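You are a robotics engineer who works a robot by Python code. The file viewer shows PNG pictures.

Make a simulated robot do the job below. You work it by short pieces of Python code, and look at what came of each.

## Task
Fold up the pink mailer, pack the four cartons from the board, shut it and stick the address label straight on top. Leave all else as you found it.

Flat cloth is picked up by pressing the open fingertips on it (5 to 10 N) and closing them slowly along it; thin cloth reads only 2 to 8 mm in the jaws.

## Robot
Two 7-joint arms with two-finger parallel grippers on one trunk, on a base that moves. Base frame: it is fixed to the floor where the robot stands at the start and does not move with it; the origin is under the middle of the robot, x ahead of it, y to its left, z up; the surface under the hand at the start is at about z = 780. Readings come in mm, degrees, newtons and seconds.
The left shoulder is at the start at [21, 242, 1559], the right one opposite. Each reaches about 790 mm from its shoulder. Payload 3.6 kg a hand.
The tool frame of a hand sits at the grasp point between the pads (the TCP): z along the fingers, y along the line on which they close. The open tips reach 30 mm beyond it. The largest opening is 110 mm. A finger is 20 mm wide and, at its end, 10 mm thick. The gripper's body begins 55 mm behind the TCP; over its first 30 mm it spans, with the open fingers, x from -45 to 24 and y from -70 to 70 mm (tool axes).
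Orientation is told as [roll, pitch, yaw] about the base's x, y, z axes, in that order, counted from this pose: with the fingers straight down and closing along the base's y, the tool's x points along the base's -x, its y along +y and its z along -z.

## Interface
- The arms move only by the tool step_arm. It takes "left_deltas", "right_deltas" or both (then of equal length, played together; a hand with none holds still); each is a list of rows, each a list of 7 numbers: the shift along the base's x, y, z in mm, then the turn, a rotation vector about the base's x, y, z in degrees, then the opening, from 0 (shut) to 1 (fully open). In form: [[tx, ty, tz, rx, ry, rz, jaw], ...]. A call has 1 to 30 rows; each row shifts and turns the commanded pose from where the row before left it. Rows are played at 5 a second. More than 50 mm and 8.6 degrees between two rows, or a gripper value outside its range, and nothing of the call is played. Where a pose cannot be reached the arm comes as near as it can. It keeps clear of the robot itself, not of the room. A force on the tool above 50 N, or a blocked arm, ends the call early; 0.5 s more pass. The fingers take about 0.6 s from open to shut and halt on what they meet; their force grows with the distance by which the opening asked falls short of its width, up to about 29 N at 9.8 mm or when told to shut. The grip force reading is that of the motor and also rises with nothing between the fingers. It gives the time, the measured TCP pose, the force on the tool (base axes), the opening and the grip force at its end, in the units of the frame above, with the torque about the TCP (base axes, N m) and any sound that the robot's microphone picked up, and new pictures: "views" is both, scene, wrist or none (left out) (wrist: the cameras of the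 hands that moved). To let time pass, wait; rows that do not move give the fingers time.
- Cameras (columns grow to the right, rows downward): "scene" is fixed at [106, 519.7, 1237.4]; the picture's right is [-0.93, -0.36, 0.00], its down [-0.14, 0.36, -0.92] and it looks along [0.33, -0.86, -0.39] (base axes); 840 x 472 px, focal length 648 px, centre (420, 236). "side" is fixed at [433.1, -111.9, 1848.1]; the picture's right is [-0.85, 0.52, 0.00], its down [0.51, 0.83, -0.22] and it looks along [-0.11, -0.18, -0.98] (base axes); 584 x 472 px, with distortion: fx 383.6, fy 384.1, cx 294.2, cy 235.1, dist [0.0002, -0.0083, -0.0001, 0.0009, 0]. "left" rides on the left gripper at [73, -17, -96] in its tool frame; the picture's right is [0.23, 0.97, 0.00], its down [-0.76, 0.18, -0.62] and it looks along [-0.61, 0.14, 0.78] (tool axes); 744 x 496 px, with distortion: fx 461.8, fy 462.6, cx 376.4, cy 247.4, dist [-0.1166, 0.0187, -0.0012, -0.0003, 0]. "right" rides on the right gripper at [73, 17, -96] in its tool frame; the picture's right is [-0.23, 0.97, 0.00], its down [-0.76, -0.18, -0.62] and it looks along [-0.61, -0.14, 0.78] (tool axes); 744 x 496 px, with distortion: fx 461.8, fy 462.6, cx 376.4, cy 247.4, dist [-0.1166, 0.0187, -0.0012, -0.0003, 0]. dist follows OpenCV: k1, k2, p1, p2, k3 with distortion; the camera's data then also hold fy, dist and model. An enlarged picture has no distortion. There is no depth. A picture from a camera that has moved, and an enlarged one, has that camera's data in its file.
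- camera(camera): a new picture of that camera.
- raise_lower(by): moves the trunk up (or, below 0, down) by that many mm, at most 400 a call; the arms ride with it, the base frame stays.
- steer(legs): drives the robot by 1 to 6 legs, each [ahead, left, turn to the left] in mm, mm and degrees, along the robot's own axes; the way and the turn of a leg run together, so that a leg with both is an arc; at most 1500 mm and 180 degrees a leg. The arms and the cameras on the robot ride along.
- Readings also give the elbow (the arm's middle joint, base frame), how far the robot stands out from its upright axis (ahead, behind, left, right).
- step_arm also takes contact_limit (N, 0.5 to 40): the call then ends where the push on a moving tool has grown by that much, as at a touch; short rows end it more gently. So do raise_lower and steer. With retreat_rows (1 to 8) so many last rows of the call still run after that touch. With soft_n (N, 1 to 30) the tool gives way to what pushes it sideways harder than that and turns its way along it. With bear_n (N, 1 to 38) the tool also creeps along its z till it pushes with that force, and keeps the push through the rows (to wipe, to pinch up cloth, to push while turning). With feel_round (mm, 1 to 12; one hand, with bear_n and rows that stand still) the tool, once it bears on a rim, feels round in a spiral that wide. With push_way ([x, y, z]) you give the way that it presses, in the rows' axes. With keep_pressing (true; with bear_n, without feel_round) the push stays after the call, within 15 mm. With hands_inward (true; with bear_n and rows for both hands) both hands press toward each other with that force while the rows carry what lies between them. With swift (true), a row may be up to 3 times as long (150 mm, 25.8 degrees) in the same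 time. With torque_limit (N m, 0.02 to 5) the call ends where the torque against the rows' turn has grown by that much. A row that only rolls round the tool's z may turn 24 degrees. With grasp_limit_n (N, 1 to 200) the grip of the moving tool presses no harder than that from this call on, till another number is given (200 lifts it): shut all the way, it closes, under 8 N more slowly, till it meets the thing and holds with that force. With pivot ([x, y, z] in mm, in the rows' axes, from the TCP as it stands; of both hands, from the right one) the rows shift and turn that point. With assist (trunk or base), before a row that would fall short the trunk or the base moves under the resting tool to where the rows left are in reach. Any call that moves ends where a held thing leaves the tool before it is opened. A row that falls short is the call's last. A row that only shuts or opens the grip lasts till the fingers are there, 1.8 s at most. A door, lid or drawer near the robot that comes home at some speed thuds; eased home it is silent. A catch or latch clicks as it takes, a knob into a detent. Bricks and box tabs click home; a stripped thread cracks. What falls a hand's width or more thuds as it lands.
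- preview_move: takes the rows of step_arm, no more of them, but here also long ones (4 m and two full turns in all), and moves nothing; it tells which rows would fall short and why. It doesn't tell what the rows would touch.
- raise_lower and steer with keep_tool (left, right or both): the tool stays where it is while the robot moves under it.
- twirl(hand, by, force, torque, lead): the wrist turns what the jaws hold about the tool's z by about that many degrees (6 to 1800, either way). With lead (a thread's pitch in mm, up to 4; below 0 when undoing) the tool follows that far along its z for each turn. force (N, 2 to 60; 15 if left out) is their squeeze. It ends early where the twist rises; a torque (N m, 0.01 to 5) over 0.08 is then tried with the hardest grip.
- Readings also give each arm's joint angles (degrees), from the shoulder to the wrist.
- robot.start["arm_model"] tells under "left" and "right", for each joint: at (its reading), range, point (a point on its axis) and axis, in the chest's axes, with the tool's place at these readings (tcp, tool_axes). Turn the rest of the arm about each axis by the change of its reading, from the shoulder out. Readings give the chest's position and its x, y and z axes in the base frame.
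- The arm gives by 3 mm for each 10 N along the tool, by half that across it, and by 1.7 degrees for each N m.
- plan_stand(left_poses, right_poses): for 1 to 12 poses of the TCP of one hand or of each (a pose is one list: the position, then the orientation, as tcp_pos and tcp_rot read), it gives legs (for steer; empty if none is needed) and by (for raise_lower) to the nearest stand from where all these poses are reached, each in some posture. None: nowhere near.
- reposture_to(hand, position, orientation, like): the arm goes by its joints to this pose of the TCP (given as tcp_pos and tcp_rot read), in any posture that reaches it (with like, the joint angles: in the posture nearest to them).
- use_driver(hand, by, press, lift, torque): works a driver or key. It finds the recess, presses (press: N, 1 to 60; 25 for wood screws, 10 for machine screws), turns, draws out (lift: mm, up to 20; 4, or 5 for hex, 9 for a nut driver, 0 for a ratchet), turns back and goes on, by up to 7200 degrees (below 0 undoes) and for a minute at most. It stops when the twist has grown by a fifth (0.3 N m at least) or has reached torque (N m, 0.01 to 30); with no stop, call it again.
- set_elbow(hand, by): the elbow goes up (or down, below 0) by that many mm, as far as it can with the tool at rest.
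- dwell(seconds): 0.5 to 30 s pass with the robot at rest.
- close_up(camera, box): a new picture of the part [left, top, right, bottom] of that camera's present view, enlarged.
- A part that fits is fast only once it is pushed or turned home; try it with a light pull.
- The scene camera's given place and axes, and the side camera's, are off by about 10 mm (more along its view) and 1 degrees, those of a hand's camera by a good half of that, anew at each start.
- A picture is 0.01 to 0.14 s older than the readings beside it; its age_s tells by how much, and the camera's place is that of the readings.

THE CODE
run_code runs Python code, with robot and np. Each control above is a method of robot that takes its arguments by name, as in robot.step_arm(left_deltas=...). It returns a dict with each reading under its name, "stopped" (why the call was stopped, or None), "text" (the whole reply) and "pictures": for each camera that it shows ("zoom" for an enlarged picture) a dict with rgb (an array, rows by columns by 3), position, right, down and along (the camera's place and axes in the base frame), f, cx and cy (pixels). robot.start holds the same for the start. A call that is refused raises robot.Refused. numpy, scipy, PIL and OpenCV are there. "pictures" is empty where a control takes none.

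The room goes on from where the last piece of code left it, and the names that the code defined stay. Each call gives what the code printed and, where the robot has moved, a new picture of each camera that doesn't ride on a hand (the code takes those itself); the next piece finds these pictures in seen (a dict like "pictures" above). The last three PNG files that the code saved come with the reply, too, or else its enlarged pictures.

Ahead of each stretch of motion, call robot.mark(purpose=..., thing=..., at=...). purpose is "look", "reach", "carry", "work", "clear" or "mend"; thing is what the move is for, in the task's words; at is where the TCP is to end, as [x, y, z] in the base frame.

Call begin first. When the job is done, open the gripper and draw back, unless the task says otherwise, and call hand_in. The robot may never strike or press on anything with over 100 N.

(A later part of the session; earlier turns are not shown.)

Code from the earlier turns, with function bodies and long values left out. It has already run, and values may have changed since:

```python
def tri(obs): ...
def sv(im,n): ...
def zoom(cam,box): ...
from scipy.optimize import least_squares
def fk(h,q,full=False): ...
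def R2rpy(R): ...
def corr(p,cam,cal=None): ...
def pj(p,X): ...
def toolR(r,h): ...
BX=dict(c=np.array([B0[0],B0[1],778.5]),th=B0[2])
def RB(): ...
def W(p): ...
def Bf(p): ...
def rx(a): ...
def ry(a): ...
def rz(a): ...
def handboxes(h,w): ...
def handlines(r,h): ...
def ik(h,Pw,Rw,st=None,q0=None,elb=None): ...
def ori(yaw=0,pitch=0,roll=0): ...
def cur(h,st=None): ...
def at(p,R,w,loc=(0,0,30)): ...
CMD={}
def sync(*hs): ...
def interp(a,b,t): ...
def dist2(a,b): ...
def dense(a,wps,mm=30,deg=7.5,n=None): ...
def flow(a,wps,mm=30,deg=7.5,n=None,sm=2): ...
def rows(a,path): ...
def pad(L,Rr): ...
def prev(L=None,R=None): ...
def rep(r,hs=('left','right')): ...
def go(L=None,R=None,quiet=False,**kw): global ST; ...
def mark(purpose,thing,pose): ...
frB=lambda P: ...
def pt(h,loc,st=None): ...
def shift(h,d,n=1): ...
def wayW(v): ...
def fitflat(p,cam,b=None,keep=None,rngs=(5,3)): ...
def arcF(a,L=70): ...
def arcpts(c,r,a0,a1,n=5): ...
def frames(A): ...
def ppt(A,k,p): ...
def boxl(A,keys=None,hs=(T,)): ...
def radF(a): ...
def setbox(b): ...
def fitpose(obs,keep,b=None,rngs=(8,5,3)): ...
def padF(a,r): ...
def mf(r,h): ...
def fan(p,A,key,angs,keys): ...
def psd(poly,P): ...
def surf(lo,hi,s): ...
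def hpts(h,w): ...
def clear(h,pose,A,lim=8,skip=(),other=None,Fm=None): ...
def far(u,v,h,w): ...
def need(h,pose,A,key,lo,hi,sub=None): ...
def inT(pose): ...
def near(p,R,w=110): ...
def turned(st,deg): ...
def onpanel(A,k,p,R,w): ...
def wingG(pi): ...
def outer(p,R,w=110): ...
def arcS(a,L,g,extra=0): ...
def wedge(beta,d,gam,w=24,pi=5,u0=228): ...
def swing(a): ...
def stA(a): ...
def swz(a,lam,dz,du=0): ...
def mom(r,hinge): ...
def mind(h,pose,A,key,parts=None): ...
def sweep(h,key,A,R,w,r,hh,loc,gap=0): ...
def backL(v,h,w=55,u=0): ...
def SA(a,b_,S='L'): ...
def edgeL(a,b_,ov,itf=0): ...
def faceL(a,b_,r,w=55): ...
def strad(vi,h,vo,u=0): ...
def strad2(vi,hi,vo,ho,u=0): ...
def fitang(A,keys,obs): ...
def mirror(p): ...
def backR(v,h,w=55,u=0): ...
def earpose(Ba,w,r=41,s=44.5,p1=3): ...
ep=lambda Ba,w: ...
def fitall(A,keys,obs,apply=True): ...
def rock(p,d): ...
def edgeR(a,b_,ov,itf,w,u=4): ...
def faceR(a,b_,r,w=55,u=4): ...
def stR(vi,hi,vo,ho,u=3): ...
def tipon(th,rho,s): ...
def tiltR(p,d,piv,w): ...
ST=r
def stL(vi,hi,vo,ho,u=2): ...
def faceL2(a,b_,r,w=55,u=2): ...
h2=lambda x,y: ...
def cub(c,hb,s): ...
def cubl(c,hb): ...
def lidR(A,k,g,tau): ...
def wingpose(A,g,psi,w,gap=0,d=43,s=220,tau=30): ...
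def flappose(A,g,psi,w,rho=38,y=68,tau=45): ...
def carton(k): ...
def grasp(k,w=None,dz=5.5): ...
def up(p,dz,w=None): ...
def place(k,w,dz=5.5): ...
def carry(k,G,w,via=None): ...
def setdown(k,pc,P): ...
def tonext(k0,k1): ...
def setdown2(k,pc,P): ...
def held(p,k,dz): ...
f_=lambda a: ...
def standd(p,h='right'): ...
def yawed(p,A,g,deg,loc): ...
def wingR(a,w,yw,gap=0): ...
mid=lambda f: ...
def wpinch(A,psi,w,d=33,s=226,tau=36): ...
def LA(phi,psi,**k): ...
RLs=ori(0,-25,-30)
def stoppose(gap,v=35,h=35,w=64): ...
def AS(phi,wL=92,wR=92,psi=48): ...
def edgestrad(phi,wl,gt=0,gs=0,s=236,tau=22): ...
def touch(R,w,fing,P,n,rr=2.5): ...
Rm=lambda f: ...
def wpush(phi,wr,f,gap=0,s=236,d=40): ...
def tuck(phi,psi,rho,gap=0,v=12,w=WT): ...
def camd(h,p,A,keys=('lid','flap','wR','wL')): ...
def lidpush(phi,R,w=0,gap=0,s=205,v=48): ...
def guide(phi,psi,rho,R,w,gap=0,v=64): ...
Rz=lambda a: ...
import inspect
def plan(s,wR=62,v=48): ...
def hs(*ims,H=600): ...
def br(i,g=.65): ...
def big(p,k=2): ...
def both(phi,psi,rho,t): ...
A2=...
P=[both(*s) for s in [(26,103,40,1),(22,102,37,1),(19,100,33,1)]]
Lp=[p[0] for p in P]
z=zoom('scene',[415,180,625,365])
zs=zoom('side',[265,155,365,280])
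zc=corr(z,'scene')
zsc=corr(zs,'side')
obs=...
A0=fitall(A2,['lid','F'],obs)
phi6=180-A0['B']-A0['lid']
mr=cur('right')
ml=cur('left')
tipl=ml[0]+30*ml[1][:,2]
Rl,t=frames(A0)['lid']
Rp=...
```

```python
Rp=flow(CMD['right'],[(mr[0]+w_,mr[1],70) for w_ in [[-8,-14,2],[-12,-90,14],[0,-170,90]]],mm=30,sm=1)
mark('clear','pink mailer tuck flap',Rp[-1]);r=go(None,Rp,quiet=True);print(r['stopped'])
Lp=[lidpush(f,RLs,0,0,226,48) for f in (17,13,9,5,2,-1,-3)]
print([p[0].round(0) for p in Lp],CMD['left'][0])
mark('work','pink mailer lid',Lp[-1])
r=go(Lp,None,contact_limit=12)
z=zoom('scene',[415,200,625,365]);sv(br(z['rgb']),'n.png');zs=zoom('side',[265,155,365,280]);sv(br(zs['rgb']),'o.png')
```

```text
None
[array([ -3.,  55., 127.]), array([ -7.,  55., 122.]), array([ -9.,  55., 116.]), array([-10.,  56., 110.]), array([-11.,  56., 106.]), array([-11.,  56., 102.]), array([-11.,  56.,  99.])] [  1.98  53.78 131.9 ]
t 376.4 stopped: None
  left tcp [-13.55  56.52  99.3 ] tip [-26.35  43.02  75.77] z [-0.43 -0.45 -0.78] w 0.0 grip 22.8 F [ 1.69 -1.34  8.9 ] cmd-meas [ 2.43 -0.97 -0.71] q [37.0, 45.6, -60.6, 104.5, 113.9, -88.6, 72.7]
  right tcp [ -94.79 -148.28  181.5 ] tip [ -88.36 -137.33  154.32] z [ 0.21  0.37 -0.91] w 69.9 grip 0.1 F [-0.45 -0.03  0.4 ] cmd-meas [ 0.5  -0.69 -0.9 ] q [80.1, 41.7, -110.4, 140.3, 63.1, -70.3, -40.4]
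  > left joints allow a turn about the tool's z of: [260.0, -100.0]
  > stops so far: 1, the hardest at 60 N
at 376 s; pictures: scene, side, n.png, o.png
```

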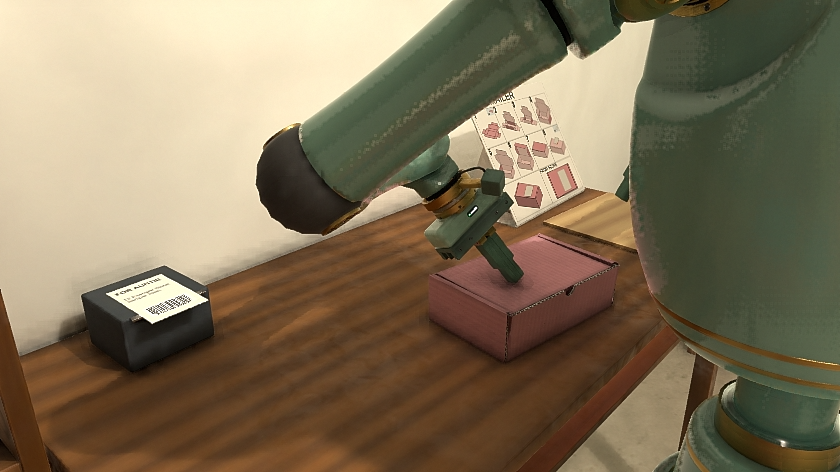

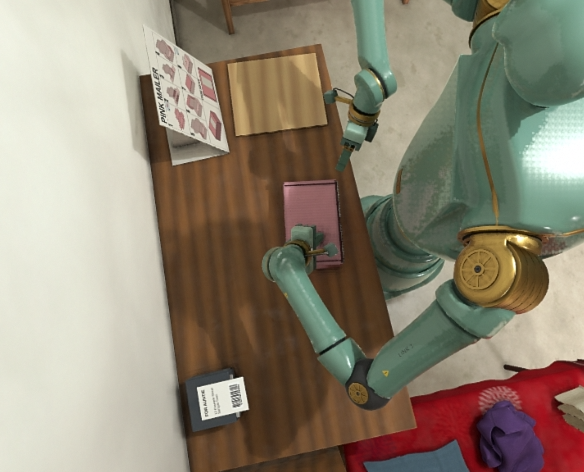

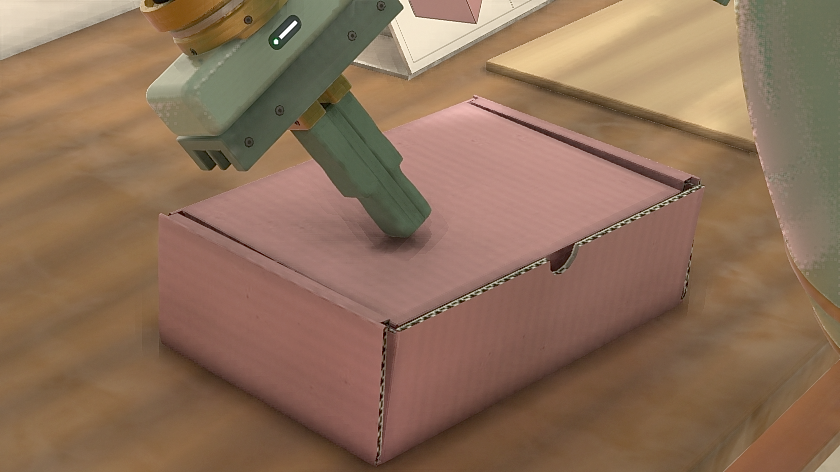

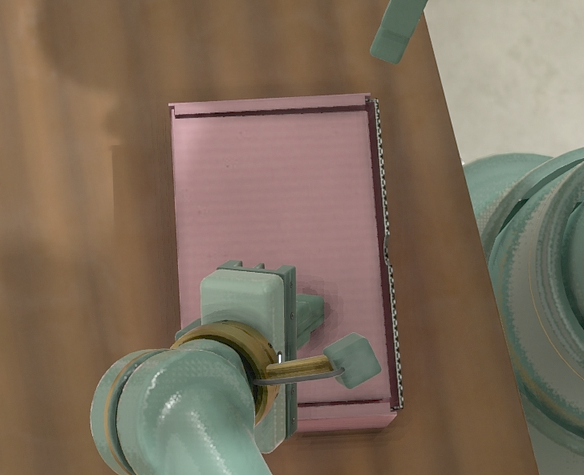

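```python
l1=zoom('scene',[75,255,225,375]);l2=zoom('side',[178,360,258,440]);l3=zoom('scene',[125,275,215,335])
sv(br(l1['rgb'],.7),'q.png');sv(br(big(l2)['rgb'],.8),'r.png');sv(br(l3['rgb'],.7),'s.png')
```

```text
at 376 s; pictures: q.png, r.png, s.png
```

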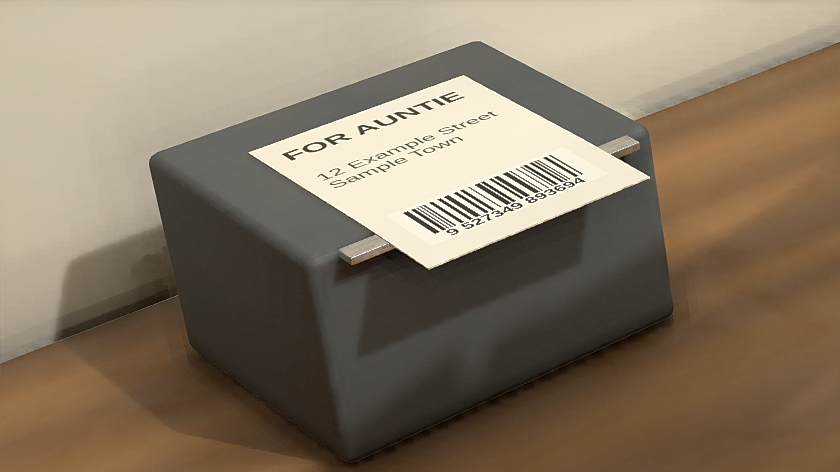

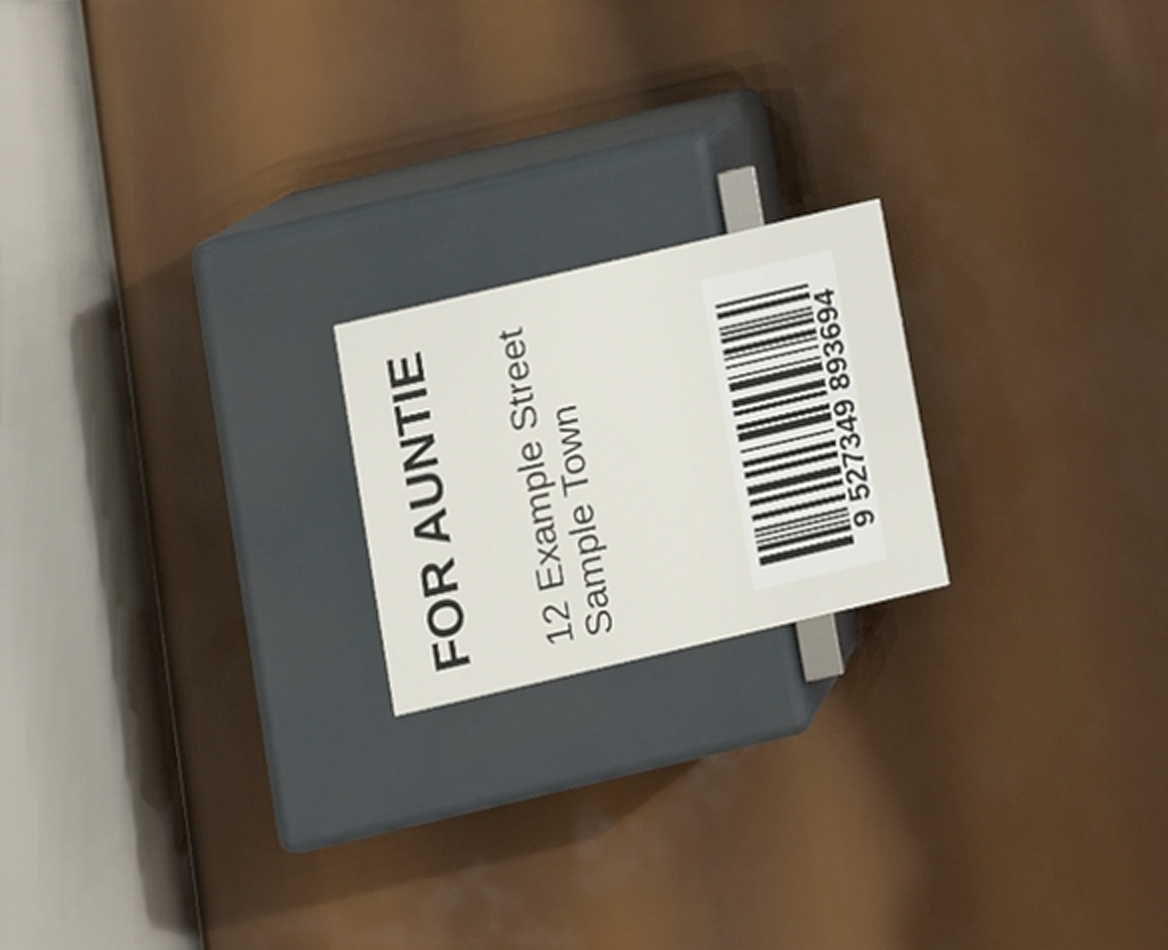

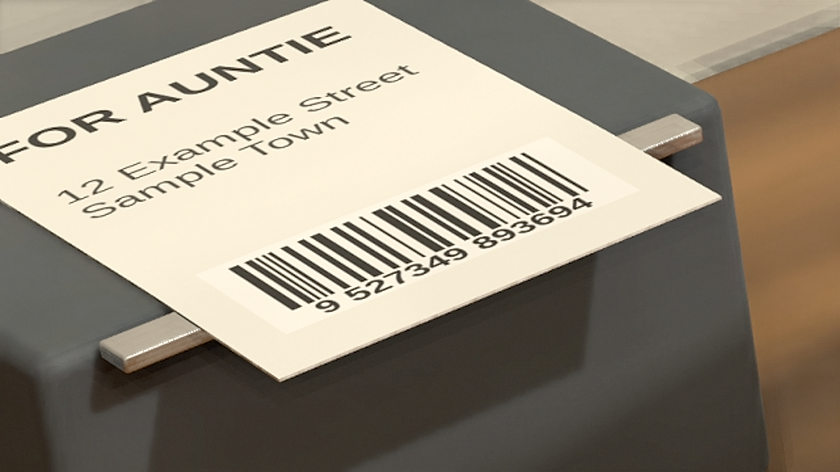

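```python
l1c=corr(l1,'scene');l2c=big(corr(l2,'side'))
pts={'FL':((248,151),(395,717)),'FR':((466,75),(333,325)),'NL':((429,269),(949,584)),'NR':((650,178),(880,198)),'barL':((351,258),(843,674)),'barR':((639,142),(753,166))}
LB={}
for k,(p_,q_) in pts.items():
    o=tri([(l1c,p_),(l2c,q_)]) if False else None
    def f(X): return np.r_[pj(l1c,X)[0]-p_,(pj(l2c,X)[0]-q_)/2]
    s=least_squares(f,[700,-20,865.]);LB[k]=s.x;print(k,s.x.round(1),s.fun.round(1))
for a_,b_ in(('FL','FR'),('NL','NR'),('NL','FL'),('NR','FR')):
    d_=LB[b_]-LB[a_];print(a_,b_,np.linalg.norm(d_).round(1),np.degrees(np.arctan2(d_[1],d_[0])).round(1))
zc_=zoom('scene',[500,150,600,225]);sv(zc_['rgb'],'t.png');zd_=zoom('side',[140,20,240,150]);sv(np.ascontiguousarray(np.rot90(big(zd_)['rgb'],-1)),'u.png')
```

```text
FL [750.3 -29.8 855.5] [-1.4 -0.2  0.5 -1.6]
FR [ 725.5 -102.2  854.6] [-1.9 -0.2  0.8 -2.1]
NL [642.6   7.3 853.9] [-1.3 -0.1  0.6 -1.6]
NR [617.7 -64.5 853.7] [-0.7 -0.   0.3 -0.8]
barL [669.3  10.7 854. ] [-1.5 -0.2  0.7 -1.9]
barR [637.1 -83.7 853.8] [-0.6 -0.   0.3 -0.6]
FL FR 76.6 -108.9
NL NR 75.9 -109.1
NL FL 114.0 -19.0
NR FR 114.2 -19.3
at 376 s; pictures: t.png, u.png
```

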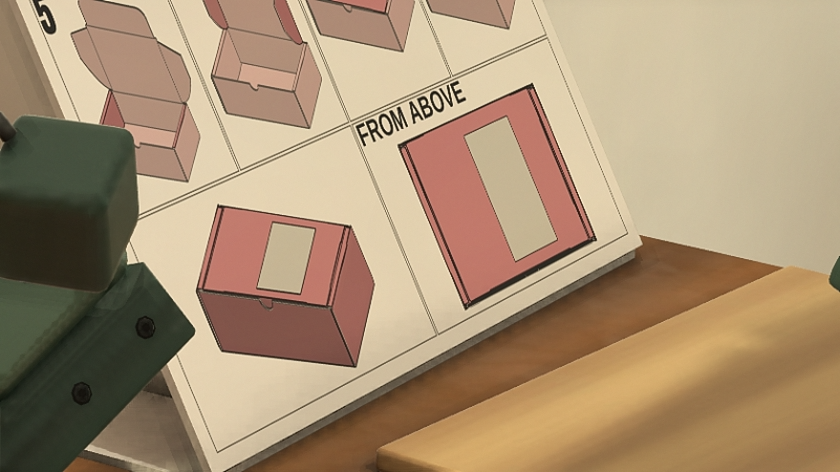

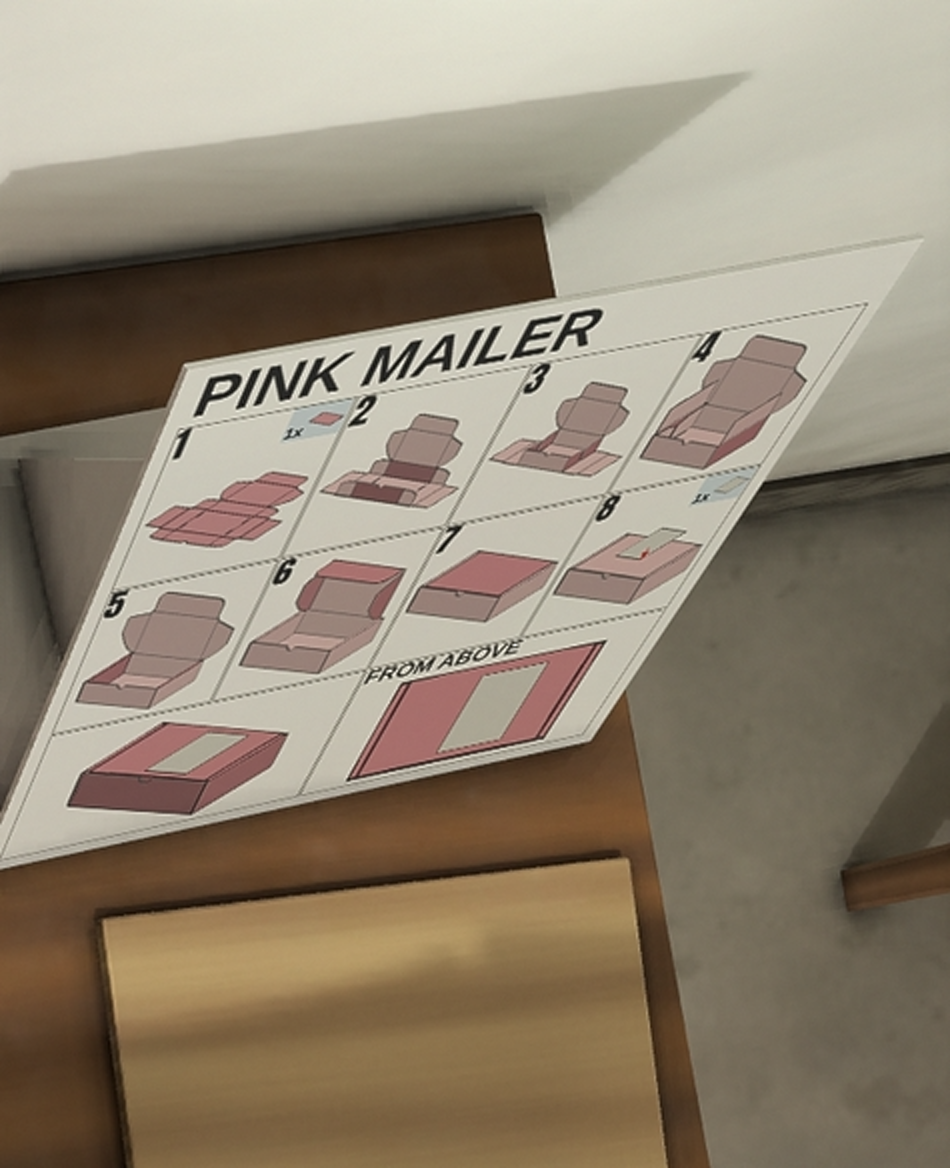

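```python
import types
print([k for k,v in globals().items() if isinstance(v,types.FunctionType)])
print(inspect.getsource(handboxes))
sync('left');ml=cur('left')
Lp=[(ml[0]+[0,0,dz],ml[1],0) for dz in (3,7,12,20,32)]
mark('clear','pink mailer lid',Lp[-1]);r=go(Lp,None)
z=zoom('scene',[415,200,635,370]);sv(br(z['rgb']),'n.png')
```

```text
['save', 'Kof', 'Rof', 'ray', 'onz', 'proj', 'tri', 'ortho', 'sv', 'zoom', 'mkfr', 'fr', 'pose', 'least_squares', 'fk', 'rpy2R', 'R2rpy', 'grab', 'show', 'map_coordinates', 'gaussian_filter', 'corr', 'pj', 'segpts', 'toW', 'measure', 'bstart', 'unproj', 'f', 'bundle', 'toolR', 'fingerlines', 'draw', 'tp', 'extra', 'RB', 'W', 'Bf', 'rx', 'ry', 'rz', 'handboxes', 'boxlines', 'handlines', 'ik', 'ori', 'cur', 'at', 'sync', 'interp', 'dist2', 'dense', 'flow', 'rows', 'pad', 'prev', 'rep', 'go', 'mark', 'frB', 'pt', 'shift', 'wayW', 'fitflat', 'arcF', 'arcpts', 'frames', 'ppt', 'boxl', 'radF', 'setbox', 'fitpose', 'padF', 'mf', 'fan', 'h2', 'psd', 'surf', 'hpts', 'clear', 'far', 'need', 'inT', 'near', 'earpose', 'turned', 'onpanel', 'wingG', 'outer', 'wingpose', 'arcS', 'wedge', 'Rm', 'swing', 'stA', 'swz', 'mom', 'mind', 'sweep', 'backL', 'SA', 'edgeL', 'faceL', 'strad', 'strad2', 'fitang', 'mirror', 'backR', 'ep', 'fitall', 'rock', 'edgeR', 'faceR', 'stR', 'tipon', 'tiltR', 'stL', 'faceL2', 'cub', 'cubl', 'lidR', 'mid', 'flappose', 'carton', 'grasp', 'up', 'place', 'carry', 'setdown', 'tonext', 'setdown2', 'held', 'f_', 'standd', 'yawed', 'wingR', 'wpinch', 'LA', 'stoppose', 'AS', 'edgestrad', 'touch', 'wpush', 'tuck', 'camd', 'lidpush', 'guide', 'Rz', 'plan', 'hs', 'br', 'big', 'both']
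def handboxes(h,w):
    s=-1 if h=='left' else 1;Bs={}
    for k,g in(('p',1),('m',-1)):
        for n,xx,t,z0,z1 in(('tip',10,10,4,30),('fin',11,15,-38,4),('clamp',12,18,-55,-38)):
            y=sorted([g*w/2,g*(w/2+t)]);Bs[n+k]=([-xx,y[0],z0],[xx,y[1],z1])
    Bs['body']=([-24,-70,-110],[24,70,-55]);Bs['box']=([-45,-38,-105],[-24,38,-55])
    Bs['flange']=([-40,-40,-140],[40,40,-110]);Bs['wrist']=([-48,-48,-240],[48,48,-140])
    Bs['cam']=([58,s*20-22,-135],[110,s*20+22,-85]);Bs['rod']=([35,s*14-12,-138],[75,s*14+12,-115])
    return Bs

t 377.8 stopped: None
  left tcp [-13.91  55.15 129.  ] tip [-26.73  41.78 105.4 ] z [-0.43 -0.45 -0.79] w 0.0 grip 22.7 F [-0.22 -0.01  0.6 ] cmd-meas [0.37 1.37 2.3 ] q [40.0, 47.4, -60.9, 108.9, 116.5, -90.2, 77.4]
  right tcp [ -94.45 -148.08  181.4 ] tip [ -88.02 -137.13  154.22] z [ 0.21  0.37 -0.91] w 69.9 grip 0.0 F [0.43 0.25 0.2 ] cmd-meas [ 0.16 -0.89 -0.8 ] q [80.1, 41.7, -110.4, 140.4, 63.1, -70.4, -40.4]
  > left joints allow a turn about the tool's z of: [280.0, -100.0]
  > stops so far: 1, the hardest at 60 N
at 378 s; pictures: scene, side, n.png
```

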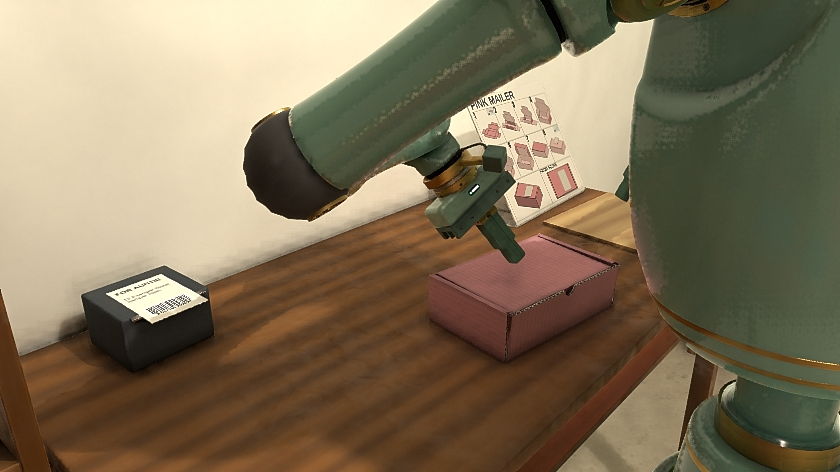

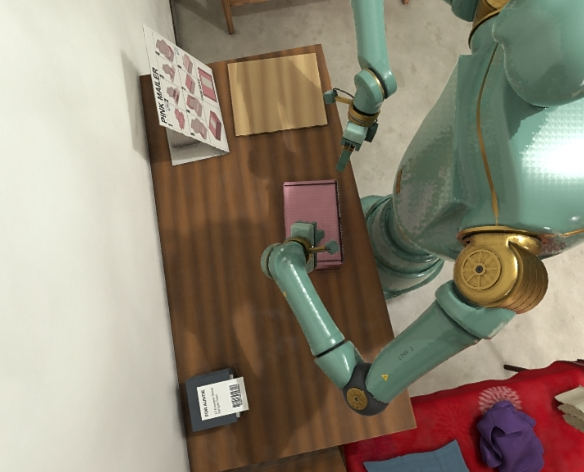

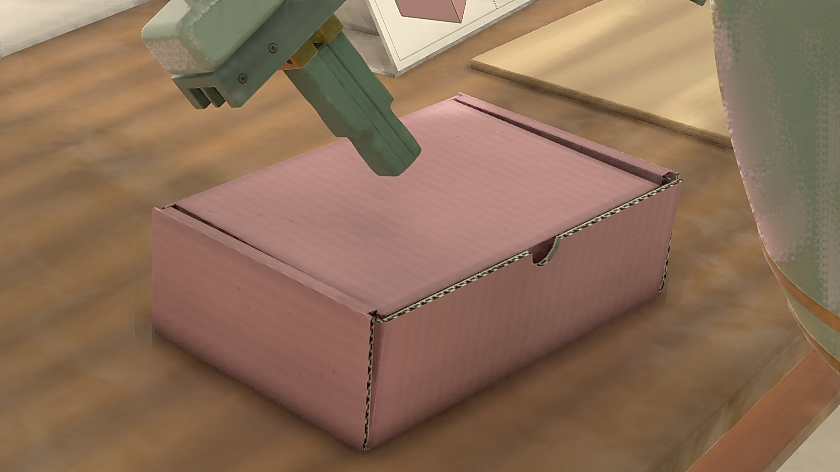

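```python
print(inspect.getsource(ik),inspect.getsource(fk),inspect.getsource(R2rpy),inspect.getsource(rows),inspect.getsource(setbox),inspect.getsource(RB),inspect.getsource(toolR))
print({h:[j['range'] for j in robot.start['arm_model'][h]['joints']] if 'joints' in robot.start['arm_model'][h] else robot.start['arm_model'][h] for h in('left',)})
zs=zoom('side',[265,165,365,280]);sv(br(big(zs)['rgb']),'o.png')
print(ST['text'][-700:])
```

```text
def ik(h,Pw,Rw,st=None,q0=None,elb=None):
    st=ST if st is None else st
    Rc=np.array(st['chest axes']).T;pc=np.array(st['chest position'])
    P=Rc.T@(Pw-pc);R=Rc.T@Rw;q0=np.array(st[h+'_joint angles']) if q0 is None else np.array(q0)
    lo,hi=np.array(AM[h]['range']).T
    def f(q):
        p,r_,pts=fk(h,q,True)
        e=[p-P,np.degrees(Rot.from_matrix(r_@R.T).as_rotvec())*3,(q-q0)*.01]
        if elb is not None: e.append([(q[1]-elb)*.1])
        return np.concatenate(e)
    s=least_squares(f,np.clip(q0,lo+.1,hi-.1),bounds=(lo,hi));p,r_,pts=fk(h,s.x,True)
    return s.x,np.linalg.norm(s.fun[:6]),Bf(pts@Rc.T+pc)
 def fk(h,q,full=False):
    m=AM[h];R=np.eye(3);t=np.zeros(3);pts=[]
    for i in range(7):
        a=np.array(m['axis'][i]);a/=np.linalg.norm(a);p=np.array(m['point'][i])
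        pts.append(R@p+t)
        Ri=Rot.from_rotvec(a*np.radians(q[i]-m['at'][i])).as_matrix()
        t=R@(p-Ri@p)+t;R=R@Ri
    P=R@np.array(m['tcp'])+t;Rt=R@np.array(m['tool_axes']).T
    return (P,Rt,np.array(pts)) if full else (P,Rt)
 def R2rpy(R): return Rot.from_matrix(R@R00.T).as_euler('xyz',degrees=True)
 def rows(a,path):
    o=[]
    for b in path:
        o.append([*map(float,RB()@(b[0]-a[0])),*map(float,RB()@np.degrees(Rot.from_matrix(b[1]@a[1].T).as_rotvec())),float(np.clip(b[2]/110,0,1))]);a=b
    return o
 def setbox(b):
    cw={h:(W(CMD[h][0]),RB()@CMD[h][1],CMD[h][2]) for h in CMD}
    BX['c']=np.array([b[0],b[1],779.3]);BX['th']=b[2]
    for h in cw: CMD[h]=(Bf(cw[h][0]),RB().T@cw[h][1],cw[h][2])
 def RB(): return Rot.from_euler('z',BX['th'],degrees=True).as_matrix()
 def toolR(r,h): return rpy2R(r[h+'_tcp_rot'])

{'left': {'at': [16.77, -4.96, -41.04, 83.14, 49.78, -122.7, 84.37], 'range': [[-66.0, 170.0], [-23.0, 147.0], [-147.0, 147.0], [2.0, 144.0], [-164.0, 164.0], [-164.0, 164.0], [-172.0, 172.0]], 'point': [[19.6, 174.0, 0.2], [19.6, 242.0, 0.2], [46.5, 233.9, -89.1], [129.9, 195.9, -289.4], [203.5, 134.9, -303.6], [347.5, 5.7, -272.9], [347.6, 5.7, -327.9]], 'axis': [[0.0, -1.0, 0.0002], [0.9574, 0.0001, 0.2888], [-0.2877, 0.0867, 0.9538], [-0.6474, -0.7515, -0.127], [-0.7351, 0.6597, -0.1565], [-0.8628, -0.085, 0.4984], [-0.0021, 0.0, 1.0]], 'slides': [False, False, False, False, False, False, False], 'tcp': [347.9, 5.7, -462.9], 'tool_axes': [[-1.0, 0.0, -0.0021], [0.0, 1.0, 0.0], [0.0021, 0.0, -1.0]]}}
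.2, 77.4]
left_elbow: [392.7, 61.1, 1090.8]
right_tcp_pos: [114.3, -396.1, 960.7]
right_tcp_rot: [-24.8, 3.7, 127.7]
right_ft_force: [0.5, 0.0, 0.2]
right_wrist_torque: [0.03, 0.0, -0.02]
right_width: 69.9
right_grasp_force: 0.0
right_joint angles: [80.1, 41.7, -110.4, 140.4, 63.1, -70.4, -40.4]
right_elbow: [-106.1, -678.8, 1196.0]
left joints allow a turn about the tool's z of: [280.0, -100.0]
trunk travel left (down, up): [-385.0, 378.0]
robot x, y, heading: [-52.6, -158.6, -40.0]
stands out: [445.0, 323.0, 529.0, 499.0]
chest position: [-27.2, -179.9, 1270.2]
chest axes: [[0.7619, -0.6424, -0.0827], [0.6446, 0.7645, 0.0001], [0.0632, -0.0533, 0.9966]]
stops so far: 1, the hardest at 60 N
at 378 s; pictures: o.png
```

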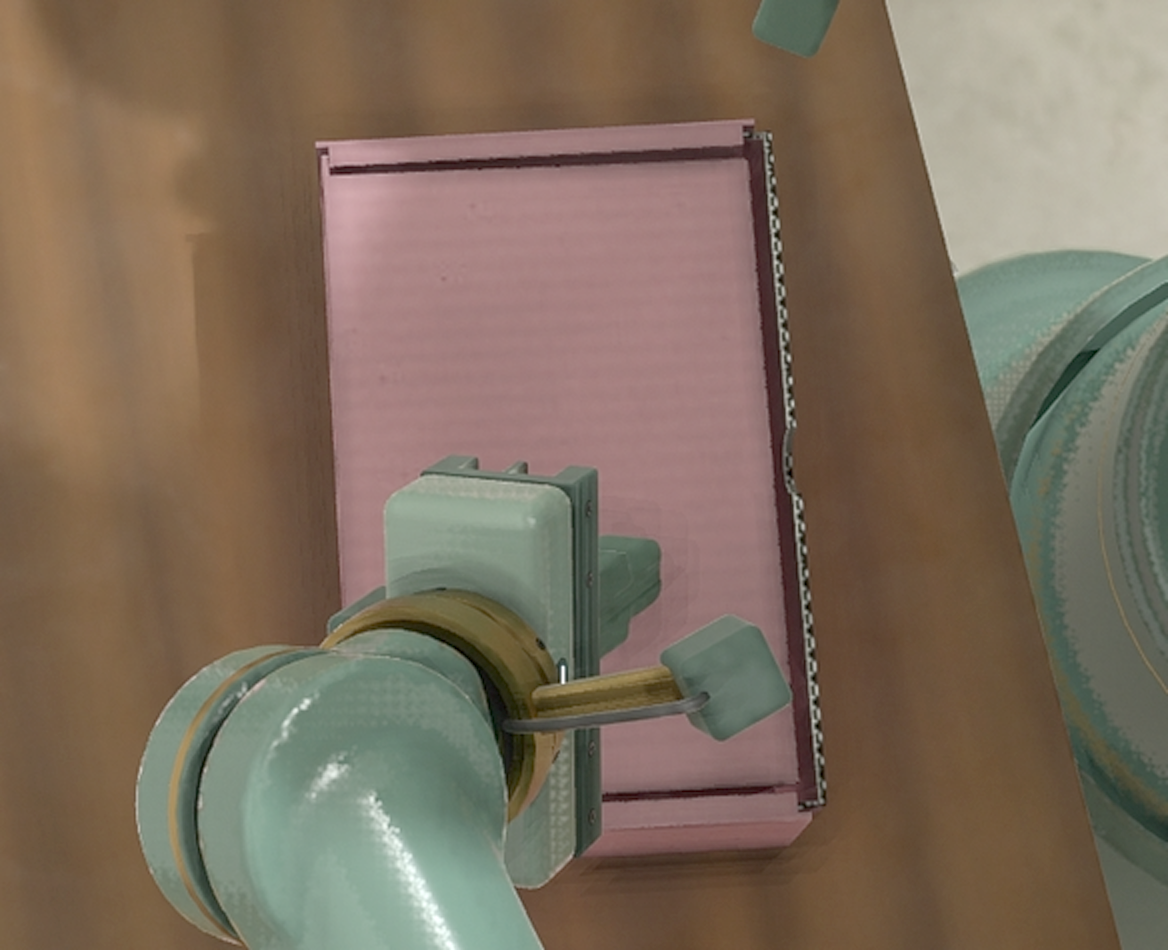

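```python
zc=corr(z,'scene');zsc=big(corr(zs,'side'))
obs=[(zc,'oL',[73,185.5,0],(152,210)),(zc,'oL',[-73,185.5,0],(370,318)),(zc,'oL',[-73,116,0],(362,449)),(zc,'oL',[73,116,0],(152,333)),(zc,'F',[-140.8,113,0],(382,323)),(zc,'F',[-140.8,-113,0],(682,181)),(zc,'oR',[73,-185.5,0],(461,93)),
(zsc,'oR',[73,-185.5,0],(316,142)),(zsc,'oR',[-73,-185.5,0],(753,120)),(zsc,'oL',[-73,185.5,0],(813,815)),(zsc,'F',[-140.8,113,0],(827,805)),(zsc,'F',[-140.8,-113,0],(772,132)),(zsc,'lid',[280.3,105,0],(797,783)),(zsc,'lid',[280.3,-105,0],(747,160)),(zc,'lid',[280.3,-105,0],(662,186))]
A0=fitall({**AS(-1,88,88,88)},['lid','F'],obs);print('phi',180-A0['B']-A0['lid'],BX)
print('lid corners',ppt(A0,'lid',[280.3,105,0]),ppt(A0,'lid',[140.5,105,0]))
NC=(LB['NL']+LB['NR'])/2;LY=-19.1
def Rlab(yaw,gam,tilt,ydown=True,pre=0):
    "box frame. label's long axis at yaw, pitched down by tilt; fingers at gam to it, in its plane (pre: extra droop of the fingers)"
    R0=np.c_[[0,-1,0],[0,0,-1],[1,0,0]] if ydown else np.c_[[0,1,0],[0,0,1],[1,0,0]]
    return rz(yaw)@ry(tilt)@rz(gam)@ry(pre)@R0
def wp_(p): return [float(x) for x in [*W(p[0]),*R2rpy(RB()@p[1])]]
print('base in box',Bf([-52.6,-158.6,779.3]),'label near centre',Bf(NC),LY-BX['th'])
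for yd in (True,False):
  for gam in (0,-15,-30):
    yl=LY-BX['th'];G=at(Bf(NC)+rz(yl)@[16,0,0],Rlab(yl,gam,0,yd,3),20);Pl=at([-41,0,87],Rlab(0,gam,8,yd,3),0)
    q1,e1,_=ik('left',W(G[0]),RB()@G[1]);q2,e2,pts=ik('left',W(Pl[0]),RB()@Pl[1],q0=q1)
    ps_=robot.plan_stand(left_poses=[wp_(G),wp_(Pl)])
    print(yd,gam,q1.round(0),round(e1,1),q2.round(0),round(e2,1),pts[3].round(0),pts[5].round(0),'|',ps_['text'][:200].replace('\n',' '))
```

```text
shift [-7.4  4.3  0. ] turn 1.4 {'lid': np.float64(91.2), 'F': np.float64(85.4)} res mm [-0.1 -0.6  0.   0.7  0.2  2.3 -0.3 -0.9  1.6 -1.1  0.7 -1.  -0.3 -0.3  0.1 -0.2  0.7 -0.3 -0.4  1.7 -0.2  0.1 -0.3 -0.2  0.3  0.3  0.3 -0.1 -1.1
 -0. ]
phi -2.3494135486527483 {'c': array([ 265.65, -307.3 ,  779.3 ]), 'th': np.float64(-28.4497443773551)}
lid corners [-70.12 105.    66.75] [ 69.56 105.    72.49]
base in box [-350.65  -20.87    0.  ] label near centre [187.7  418.7   74.49] 9.349744377355098
True 0 [-12.  36.  -2.  79.  63.  33.  52.] 0.0 [-40. -12. -28. 104.  39.  43.   9.] 0.0 [-456.  168.  256.] [-257.   -0.  129.] | legs: [[-75.0, 75.0, 0.0], [0.0, 0.0, -15.0]] by: 0.0
True -15 [ -4.  58. -35.  71.  59.  53.  70.] 0.0 [-31.  12. -40. 110.  63.  45.   0.] 0.0 [-402.  282.  226.] [-250.   57.  128.] | legs: [[-150.0, 75.0, 0.0]] by: -100.0
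True -30 [ 14.  63. -63.  56.  43.  68.  87.] 0.0 [ -7.  37. -68. 114.  77.  61.  -1.] 0.0 [-257.  379.  228.] [-228.  110.  125.] | legs: [[-75.0, 0.0, 0.0]] by: -100.0
False 0 [  51.   62. -121.   79.  -23.  -93.  100.] 0.0 [  20.   19. -101.  104.  -11. -139.   65.] 0.0 [-163.  266.  195.] [-257.   -0.  129.] | legs: [[-75.0, 75.0, 0.0], [0.0, 0.0, -15.0]] by: 0.0
False -15 [  62.   58. -145.   71.  -28.  -97.  119.] 0.0 [  36.   24. -121.  110.   -5. -138.   74.] 0.0 [-93. 278. 229.] [-250.   57.  128.] | legs: [[-150.0, 75.0, 0.0]] by: -100.0
False -30 [  58.   56. -147.   56.  -43.  -98.  133.] 0.0 [  48.   27. -136.  114.  -15. -126.   74.] 0.0 [-48. 289. 265.] [-228.  110.  125.] | legs: [[-75.0, 0.0, 0.0]] by: -100.0
at 378 s; pictures: scene, side
```

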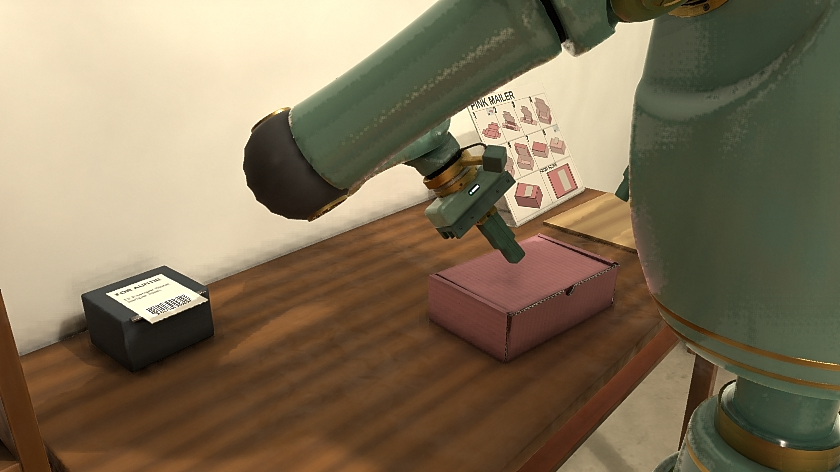

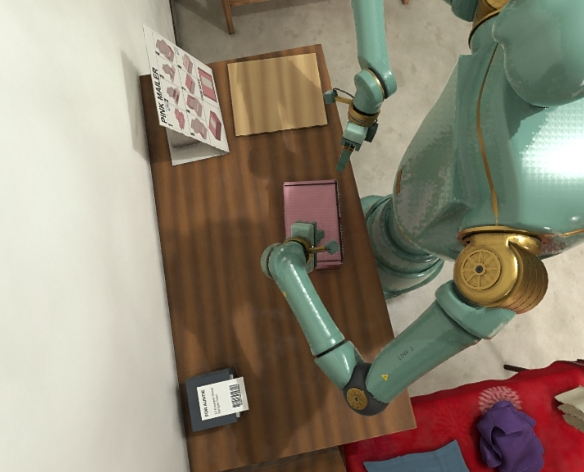

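```python
sync('left');ml=cur('left');yl=LY-BX['th'];GAM=0
def labpose(a,dh=0,w=30,pre=3,b=0): return at(Bf(NC)+rz(yl)@[a,b,0]+[0,0,dh],Rlab(yl,GAM,0,True,pre),w)
PRE=labpose(-35,8,30,5)
def viaR(t,p,w=15): return (np.array(p,float),interp(ml,PRE,t)[1],w)
L1=flow(CMD['left'],[viaR(.15,[5,130,165],5),viaR(.55,[55,290,165],15),viaR(.9,[100,385,115],28),PRE],mm=40,deg=7.5)
q=None
for p in L1:
    q,e,pts=ik('left',W(p[0]),RB()@p[1],q0=q);X=np.vstack(list(hpts('left',p[2]).values()))@p[1].T+p[0]
    print(p[0].round(0),p[1][:,2].round(2),q.round(0),round(e,1),'low',X[:,2].min().round(0),'elb',pts[3].round(0),clear('left',p,A0,lim=20)[:1])
print(prev(L1+[labpose(17,1)]))
```

```text
[ -1.  80. 142.] [-0.34 -0.5  -0.8 ] [ 36.  55. -56. 115. 113. -83.  76.] 0.0 low 109.0 elb [-88. 420. 329.] []
[  3. 108. 154.] [-0.24 -0.56 -0.8 ] [ 31.  63. -52. 120. 110. -73.  74.] 0.0 low 121.0 elb [-111.  451.  354.] []
[  8. 135. 161.] [-0.13 -0.6  -0.79] [ 26.  71. -49. 124. 108. -62.  70.] 0.0 low 128.0 elb [-132.  476.  384.] []
[ 14. 159. 164.] [-0.01 -0.63 -0.78] [ 21.  79. -48. 125. 105. -49.  65.] 0.0 low 131.0 elb [-148.  493.  416.] []
[ 21. 181. 165.] [ 0.1  -0.65 -0.76] [ 17.  85. -49. 126. 103. -35.  59.] 0.0 low 132.0 elb [-159.  502.  446.] []
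[ 28. 203. 165.] [ 0.22 -0.65 -0.73] [ 14.  90. -52. 126. 104. -21.  53.] 0.0 low 133.0 elb [-166.  507.  471.] []
[ 35. 226. 165.] [ 0.33 -0.64 -0.69] [ 16.  94. -58. 126. 112.  -8.  39.] 0.0 low 133.0 elb [-171.  509.  490.] []
[ 42. 248. 165.] [ 0.44 -0.62 -0.65] [ -4.  98. -45. 125.  73.   8.  72.] 0.0 low 133.0 elb [-163.  506.  511.] []
[ 49. 269. 164.] [ 0.54 -0.58 -0.6 ] [ -4.  99. -50. 123.  83.  19.  58.] 0.0 low 132.0 elb [-165.  506.  515.] []
[ 56. 289. 161.] [ 0.64 -0.54 -0.55] [ -4.  99. -53. 122.  86.  29.  52.] 0.0 low 129.0 elb [-166.  507.  512.] []
[ 63. 306. 156.] [ 0.72 -0.48 -0.5 ] [ -4.  97. -55. 120.  87.  37.  47.] 0.0 low 121.0 elb [-168.  508.  501.] []
[ 70. 322. 148.] [ 0.8  -0.41 -0.44] [ -5.  94. -56. 117.  88.  45.  43.] 0.0 low 108.0 elb [-171.  509.  485.] []
[ 77. 337. 140.] [ 0.86 -0.33 -0.38] [ -5.  91. -57. 114.  89.  52.  40.] 0.0 low 94.0 elb [-175.  509.  466.] []
[ 84. 352. 132.] [ 0.92 -0.24 -0.32] [ -6.  87. -57. 111.  89.  59.  38.] 0.0 low 82.0 elb [-179.  508.  446.] []
[ 92. 367. 124.] [ 0.95 -0.15 -0.26] [ -6.  83. -56. 108.  90.  65.  36.] 0.0 low 69.0 elb [-184.  505.  424.] []
[100. 381. 114.] [ 0.98 -0.05 -0.2 ] [ -5.  78. -55. 103.  90.  70.  35.] 0.0 low 55.0 elb [-188.  499.  399.] []
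[111. 395. 101.] [ 0.99  0.06 -0.14] [ -4.  72. -54.  98.  90.  73.  35.] 0.0 low 38.0 elb [-192.  490.  371.] []
[124. 408.  85.] [ 0.98  0.16 -0.09] [ -2.  66. -53.  91.  90.  76.  35.] 0.0 low 20.0 elb [-194.  475.  341.] []
left hand would fall short: row 10, 11, 12, 13, 14, 15, 16, 17, 18, 19 (row 10: joint 3, 5 at its end (1 is at the shoulder); short by 8.0 mm and 3.0 degrees; another posture of the arm reaches the last pose; with assist the robot looks for a place from which the rows are in reach)
at 378 s; pictures: scene, side
```

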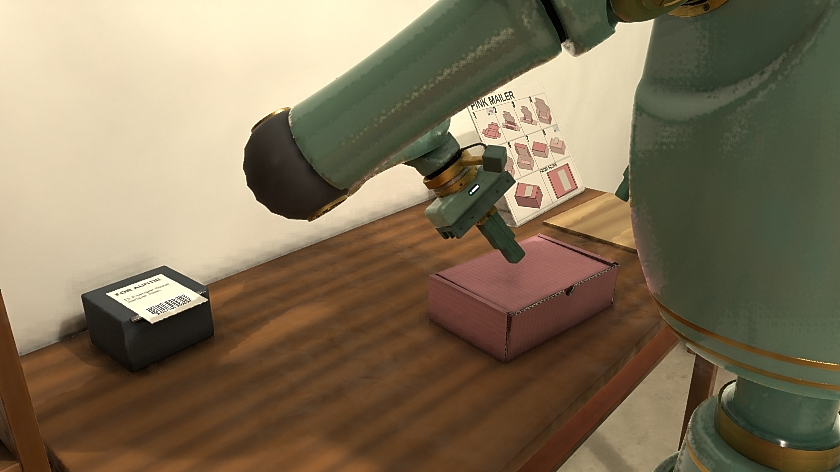

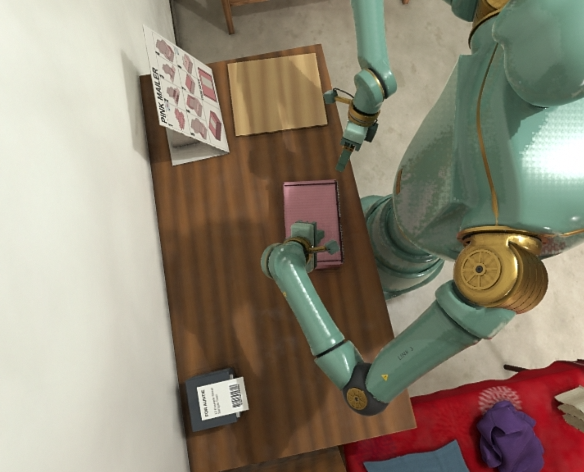

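```python
YD=False
def labpose(a,dh=0,w=30,pre=3,b=0): return at(Bf(NC)+rz(yl)@[a,b,0]+[0,0,dh],Rlab(yl,GAM,0,YD,pre),w)
for GAM in (0,-15):
    PRE=labpose(-35,8,30,5)
    L1=flow(CMD['left'],[viaR(.15,[10,120,165],5),viaR(.55,[70,280,165],15),viaR(.9,[110,385,115],28),PRE],mm=40,deg=8)
    q=None
    for i,p in enumerate(L1):
        q,e,pts=ik('left',W(p[0]),RB()@p[1],q0=q);X=np.vstack(list(hpts('left',p[2]).values()))@p[1].T+p[0]
        if i%2==0: print(p[0].round(0),p[1][:,2].round(2),q.round(0),round(e,1),'low',X[:,2].min().round(0),'elb',pts[3].round(0),clear('left',p,A0,lim=20)[:1])
    print(len(L1),prev(L1+[labpose(17,1)]))
```

```text
[  0.  77. 142.] [-0.38 -0.35 -0.86] [ 43.  51. -62. 114. 115. -94.  80.] 0.0 low 109.0 elb [-63. 398. 328.] []
[ 13. 126. 161.] [-0.23 -0.19 -0.95] [  47.   58.  -63.  122.  110. -102.   81.] 0.0 low 128.0 elb [-66. 422. 357.] []
[ 29. 171. 165.] [-0.05 -0.03 -1.  ] [  47.   63.  -63.  127.  101. -107.   79.] 0.0 low 134.0 elb [-78. 441. 375.] []
[ 46. 216. 165.] [ 0.15  0.11 -0.98] [  44.   68.  -64.  131.   87. -107.   74.] 0.0 low 132.0 elb [-96. 459. 389.] []
[ 62. 259. 164.] [ 0.36  0.21 -0.91] [  40.   74.  -66.  134.   68. -103.   67.] 0.0 low 129.0 elb [-118.  477.  405.] []
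[ 77. 298. 156.] [ 0.56  0.28 -0.78] [ 35.  79. -70. 134.  43. -95.  63.] 0.0 low 119.0 elb [-137.  489.  417.] []
[ 90. 332. 140.] [ 0.73  0.3  -0.61] [ 29.  80. -75. 128.  17. -88.  64.] 0.0 low 104.0 elb [-149.  493.  418.] []
[102. 365. 124.] [ 0.87  0.28 -0.41] [ 25.  79. -80. 118.  -7. -85.  70.] 0.0 low 81.0 elb [-155.  493.  409.] []
[116. 395. 101.] [ 0.96  0.21 -0.2 ] [ 22.  74. -83. 102. -27. -86.  81.] 0.0 low 42.0 elb [-154.  484.  382.] []
18 every row is in reach
[  0.  75. 142.] [-0.38 -0.36 -0.85] [ 42.  51. -61. 114. 114. -94.  79.] 0.0 low 108.0 elb [-65. 398. 327.] []
[ 12. 122. 161.] [-0.23 -0.22 -0.95] [ 45.  58. -61. 122. 109. -99.  78.] 0.0 low 127.0 elb [-71. 425. 355.] []
[ 27. 165. 165.] [-0.04 -0.1  -0.99] [  44.   64.  -61.  128.   99. -102.   73.] 0.0 low 134.0 elb [-86. 446. 374.] []
[ 43. 207. 165.] [ 0.16  0.01 -0.99] [ 40.  70. -60. 133.  84. -99.  66.] 0.0 low 133.0 elb [-107.  467.  392.] []
[ 58. 249. 165.] [ 0.37  0.08 -0.93] [ 35.  77. -62. 135.  64. -90.  58.] 0.0 low 130.0 elb [-131.  486.  416.] []
[ 73. 288. 159.] [ 0.57  0.12 -0.82] [ 30.  83. -65. 135.  39. -79.  54.] 0.0 low 123.0 elb [-151.  499.  439.] []
[ 85. 320. 146.] [ 0.74  0.12 -0.67] [ 24.  86. -70. 130.  11. -70.  58.] 0.0 low 109.0 elb [-162.  503.  446.] []
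[ 97. 352. 131.] [ 0.87  0.08 -0.48] [ 19.  85. -74. 121. -17. -67.  68.] 0.0 low 93.0 elb [-167.  503.  438.] []
[110. 384. 113.] [ 0.96  0.01 -0.29] [ 16.  81. -77. 106. -41. -69.  81.] 0.0 low 59.0 elb [-167.  498.  415.] []
[123. 416.  85.] [ 0.99 -0.1  -0.09] [ 15.  72. -79.  83. -60. -77.  97.] 0.0 low 20.0 elb [-164.  482.  370.] []
19 every row is in reach
at 378 s; pictures: scene, side
```

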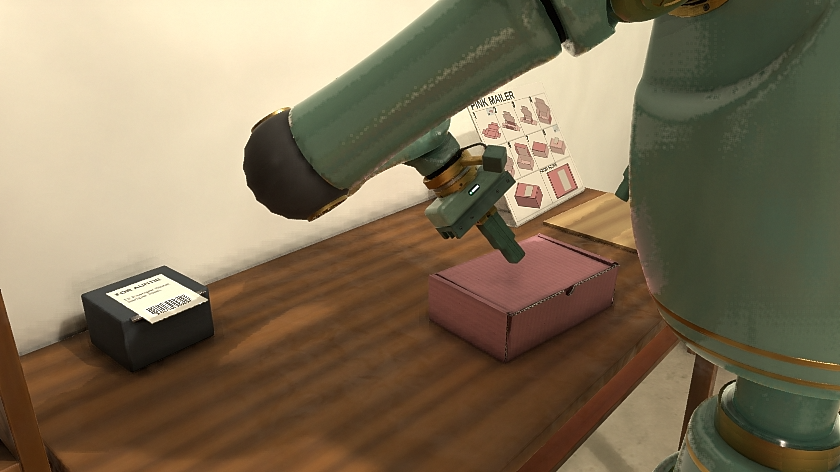

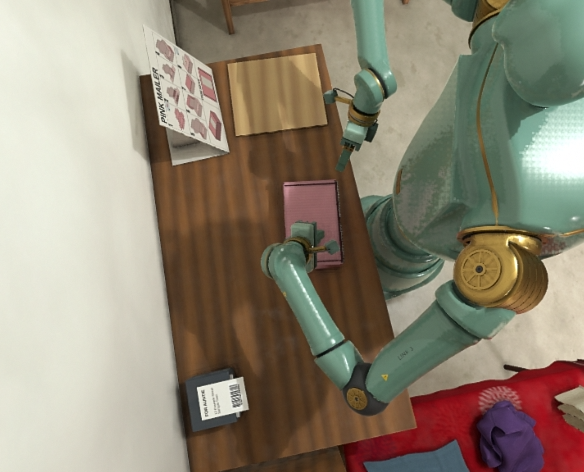

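```python
hd=np.radians(-40-BX['th']);AH=np.array([np.cos(hd),np.sin(hd),0]);LF=np.array([-np.sin(hd),np.cos(hd),0])
def sh(p,d): return (p[0]+d,p[1],p[2])
sync('right');mr=cur('right')
def prevlong(L=None,R=None):
    k={}
    for h,p in(('left',L),('right',R)):
        if p:k[h+'_deltas']=rows(CMD[h],p)
    return robot.preview_move(**k)['text']
RP=rx(25)@ry(-20)@rz(0)@np.c_[[1,0,0],[0,-1,0],[0,0,-1]];print(RP.round(2),mr[1].round(2))
for GAM in (0,-15):
  PRE=labpose(-35,8,30,5)
  for D,S in ((100,0),(140,0),(180,0),(140,-50),(180,-50)):
    d=AH*D-LF*S
    Pl=at([-41,0,86],Rlab(0,GAM,8,YD,3),0)
    way=[viaR(.55,[70,280,165],15),PRE,labpose(17,1),labpose(-20,40),sh(up(Pl,40,0),d+[0,200,0]),sh(up(Pl,30,0),d),sh(Pl,d),sh(Pl,d+[-35,0,8])]
    Rr=at([50,0,73],RP,0)
    q,e,pts=ik('left',W(Pl[0]+d),RB()@Pl[1],q0=[22,60,-90,100,-27,-90,81]);qr,er,ptsr=ik('right',W(Rr[0]+d),RB()@Rr[1])
    print(GAM,D,S,q.round(0),qr.round(0),round(er,1),prevlong(way)[:150],'|',prevlong(None,[sh(up(Rr,60,0),d),sh(Rr,d)])[:120])
```

```text
[[ 0.94  0.    0.34]
 [-0.14 -0.91  0.4 ]
 [ 0.31 -0.42 -0.85]] [[ 0.91 -0.34  0.22]
 [-0.4  -0.84  0.36]
 [ 0.06 -0.42 -0.91]]
0 100 0 [  23.   19.  -88.   99.  -20. -115.   49.] [  74.    7. -106.   77.   72.  -45.  -91.] 0.0 every row is in reach | every row is in reach
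0 140 0 [  28.   18.  -87.   95.  -17. -111.   48.] [  71.    4.  -99.   66.   80.  -46. -106.] 0.0 every row is in reach | every row is in reach
0 180 0 [  33.   17.  -87.   90.  -15. -107.   47.] [  68.   -1.  -91.   50.   87.  -49. -122.] 0.0 every row is in reach | every row is in reach
0 140 -50 [  29.   27.  -88.  100.  -18. -109.   50.] [  70.   -6.  -97.   54.   81.  -48. -109.] 0.0 every row is in reach | every row is in reach
0 180 -50 [  34.   26.  -88.   95.  -15. -105.   49.] [  67.  -13.  -87.   34.   88.  -49. -129.] 0.0 every row is in reach | every row is in reach
-15 100 0 [  30.   29.  -97.  105.  -26. -101.   48.] [  74.    7. -106.   77.   72.  -45.  -91.] 0.0 every row is in reach | every row is in reach
-15 140 0 [ 35.  28. -96. 101. -24. -97.  48.] [  71.    4.  -99.   66.   80.  -46. -106.] 0.0 every row is in reach | every row is in reach
-15 180 0 [ 39.  27. -96.  96. -22. -92.  47.] [  68.   -1.  -91.   50.   87.  -49. -122.] 0.0 every row is in reach | every row is in reach
-15 140 -50 [ 35.  36. -97. 105. -27. -93.  50.] [  70.   -6.  -97.   54.   81.  -48. -109.] 0.0 every row is in reach | every row is in reach
-15 180 -50 [ 40.  35. -96. 100. -25. -88.  50.] [  67.  -13.  -87.   34.   88.  -49. -129.] 0.0 every row is in reach | every row is in reach
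at 378 s; pictures: scene, side
```

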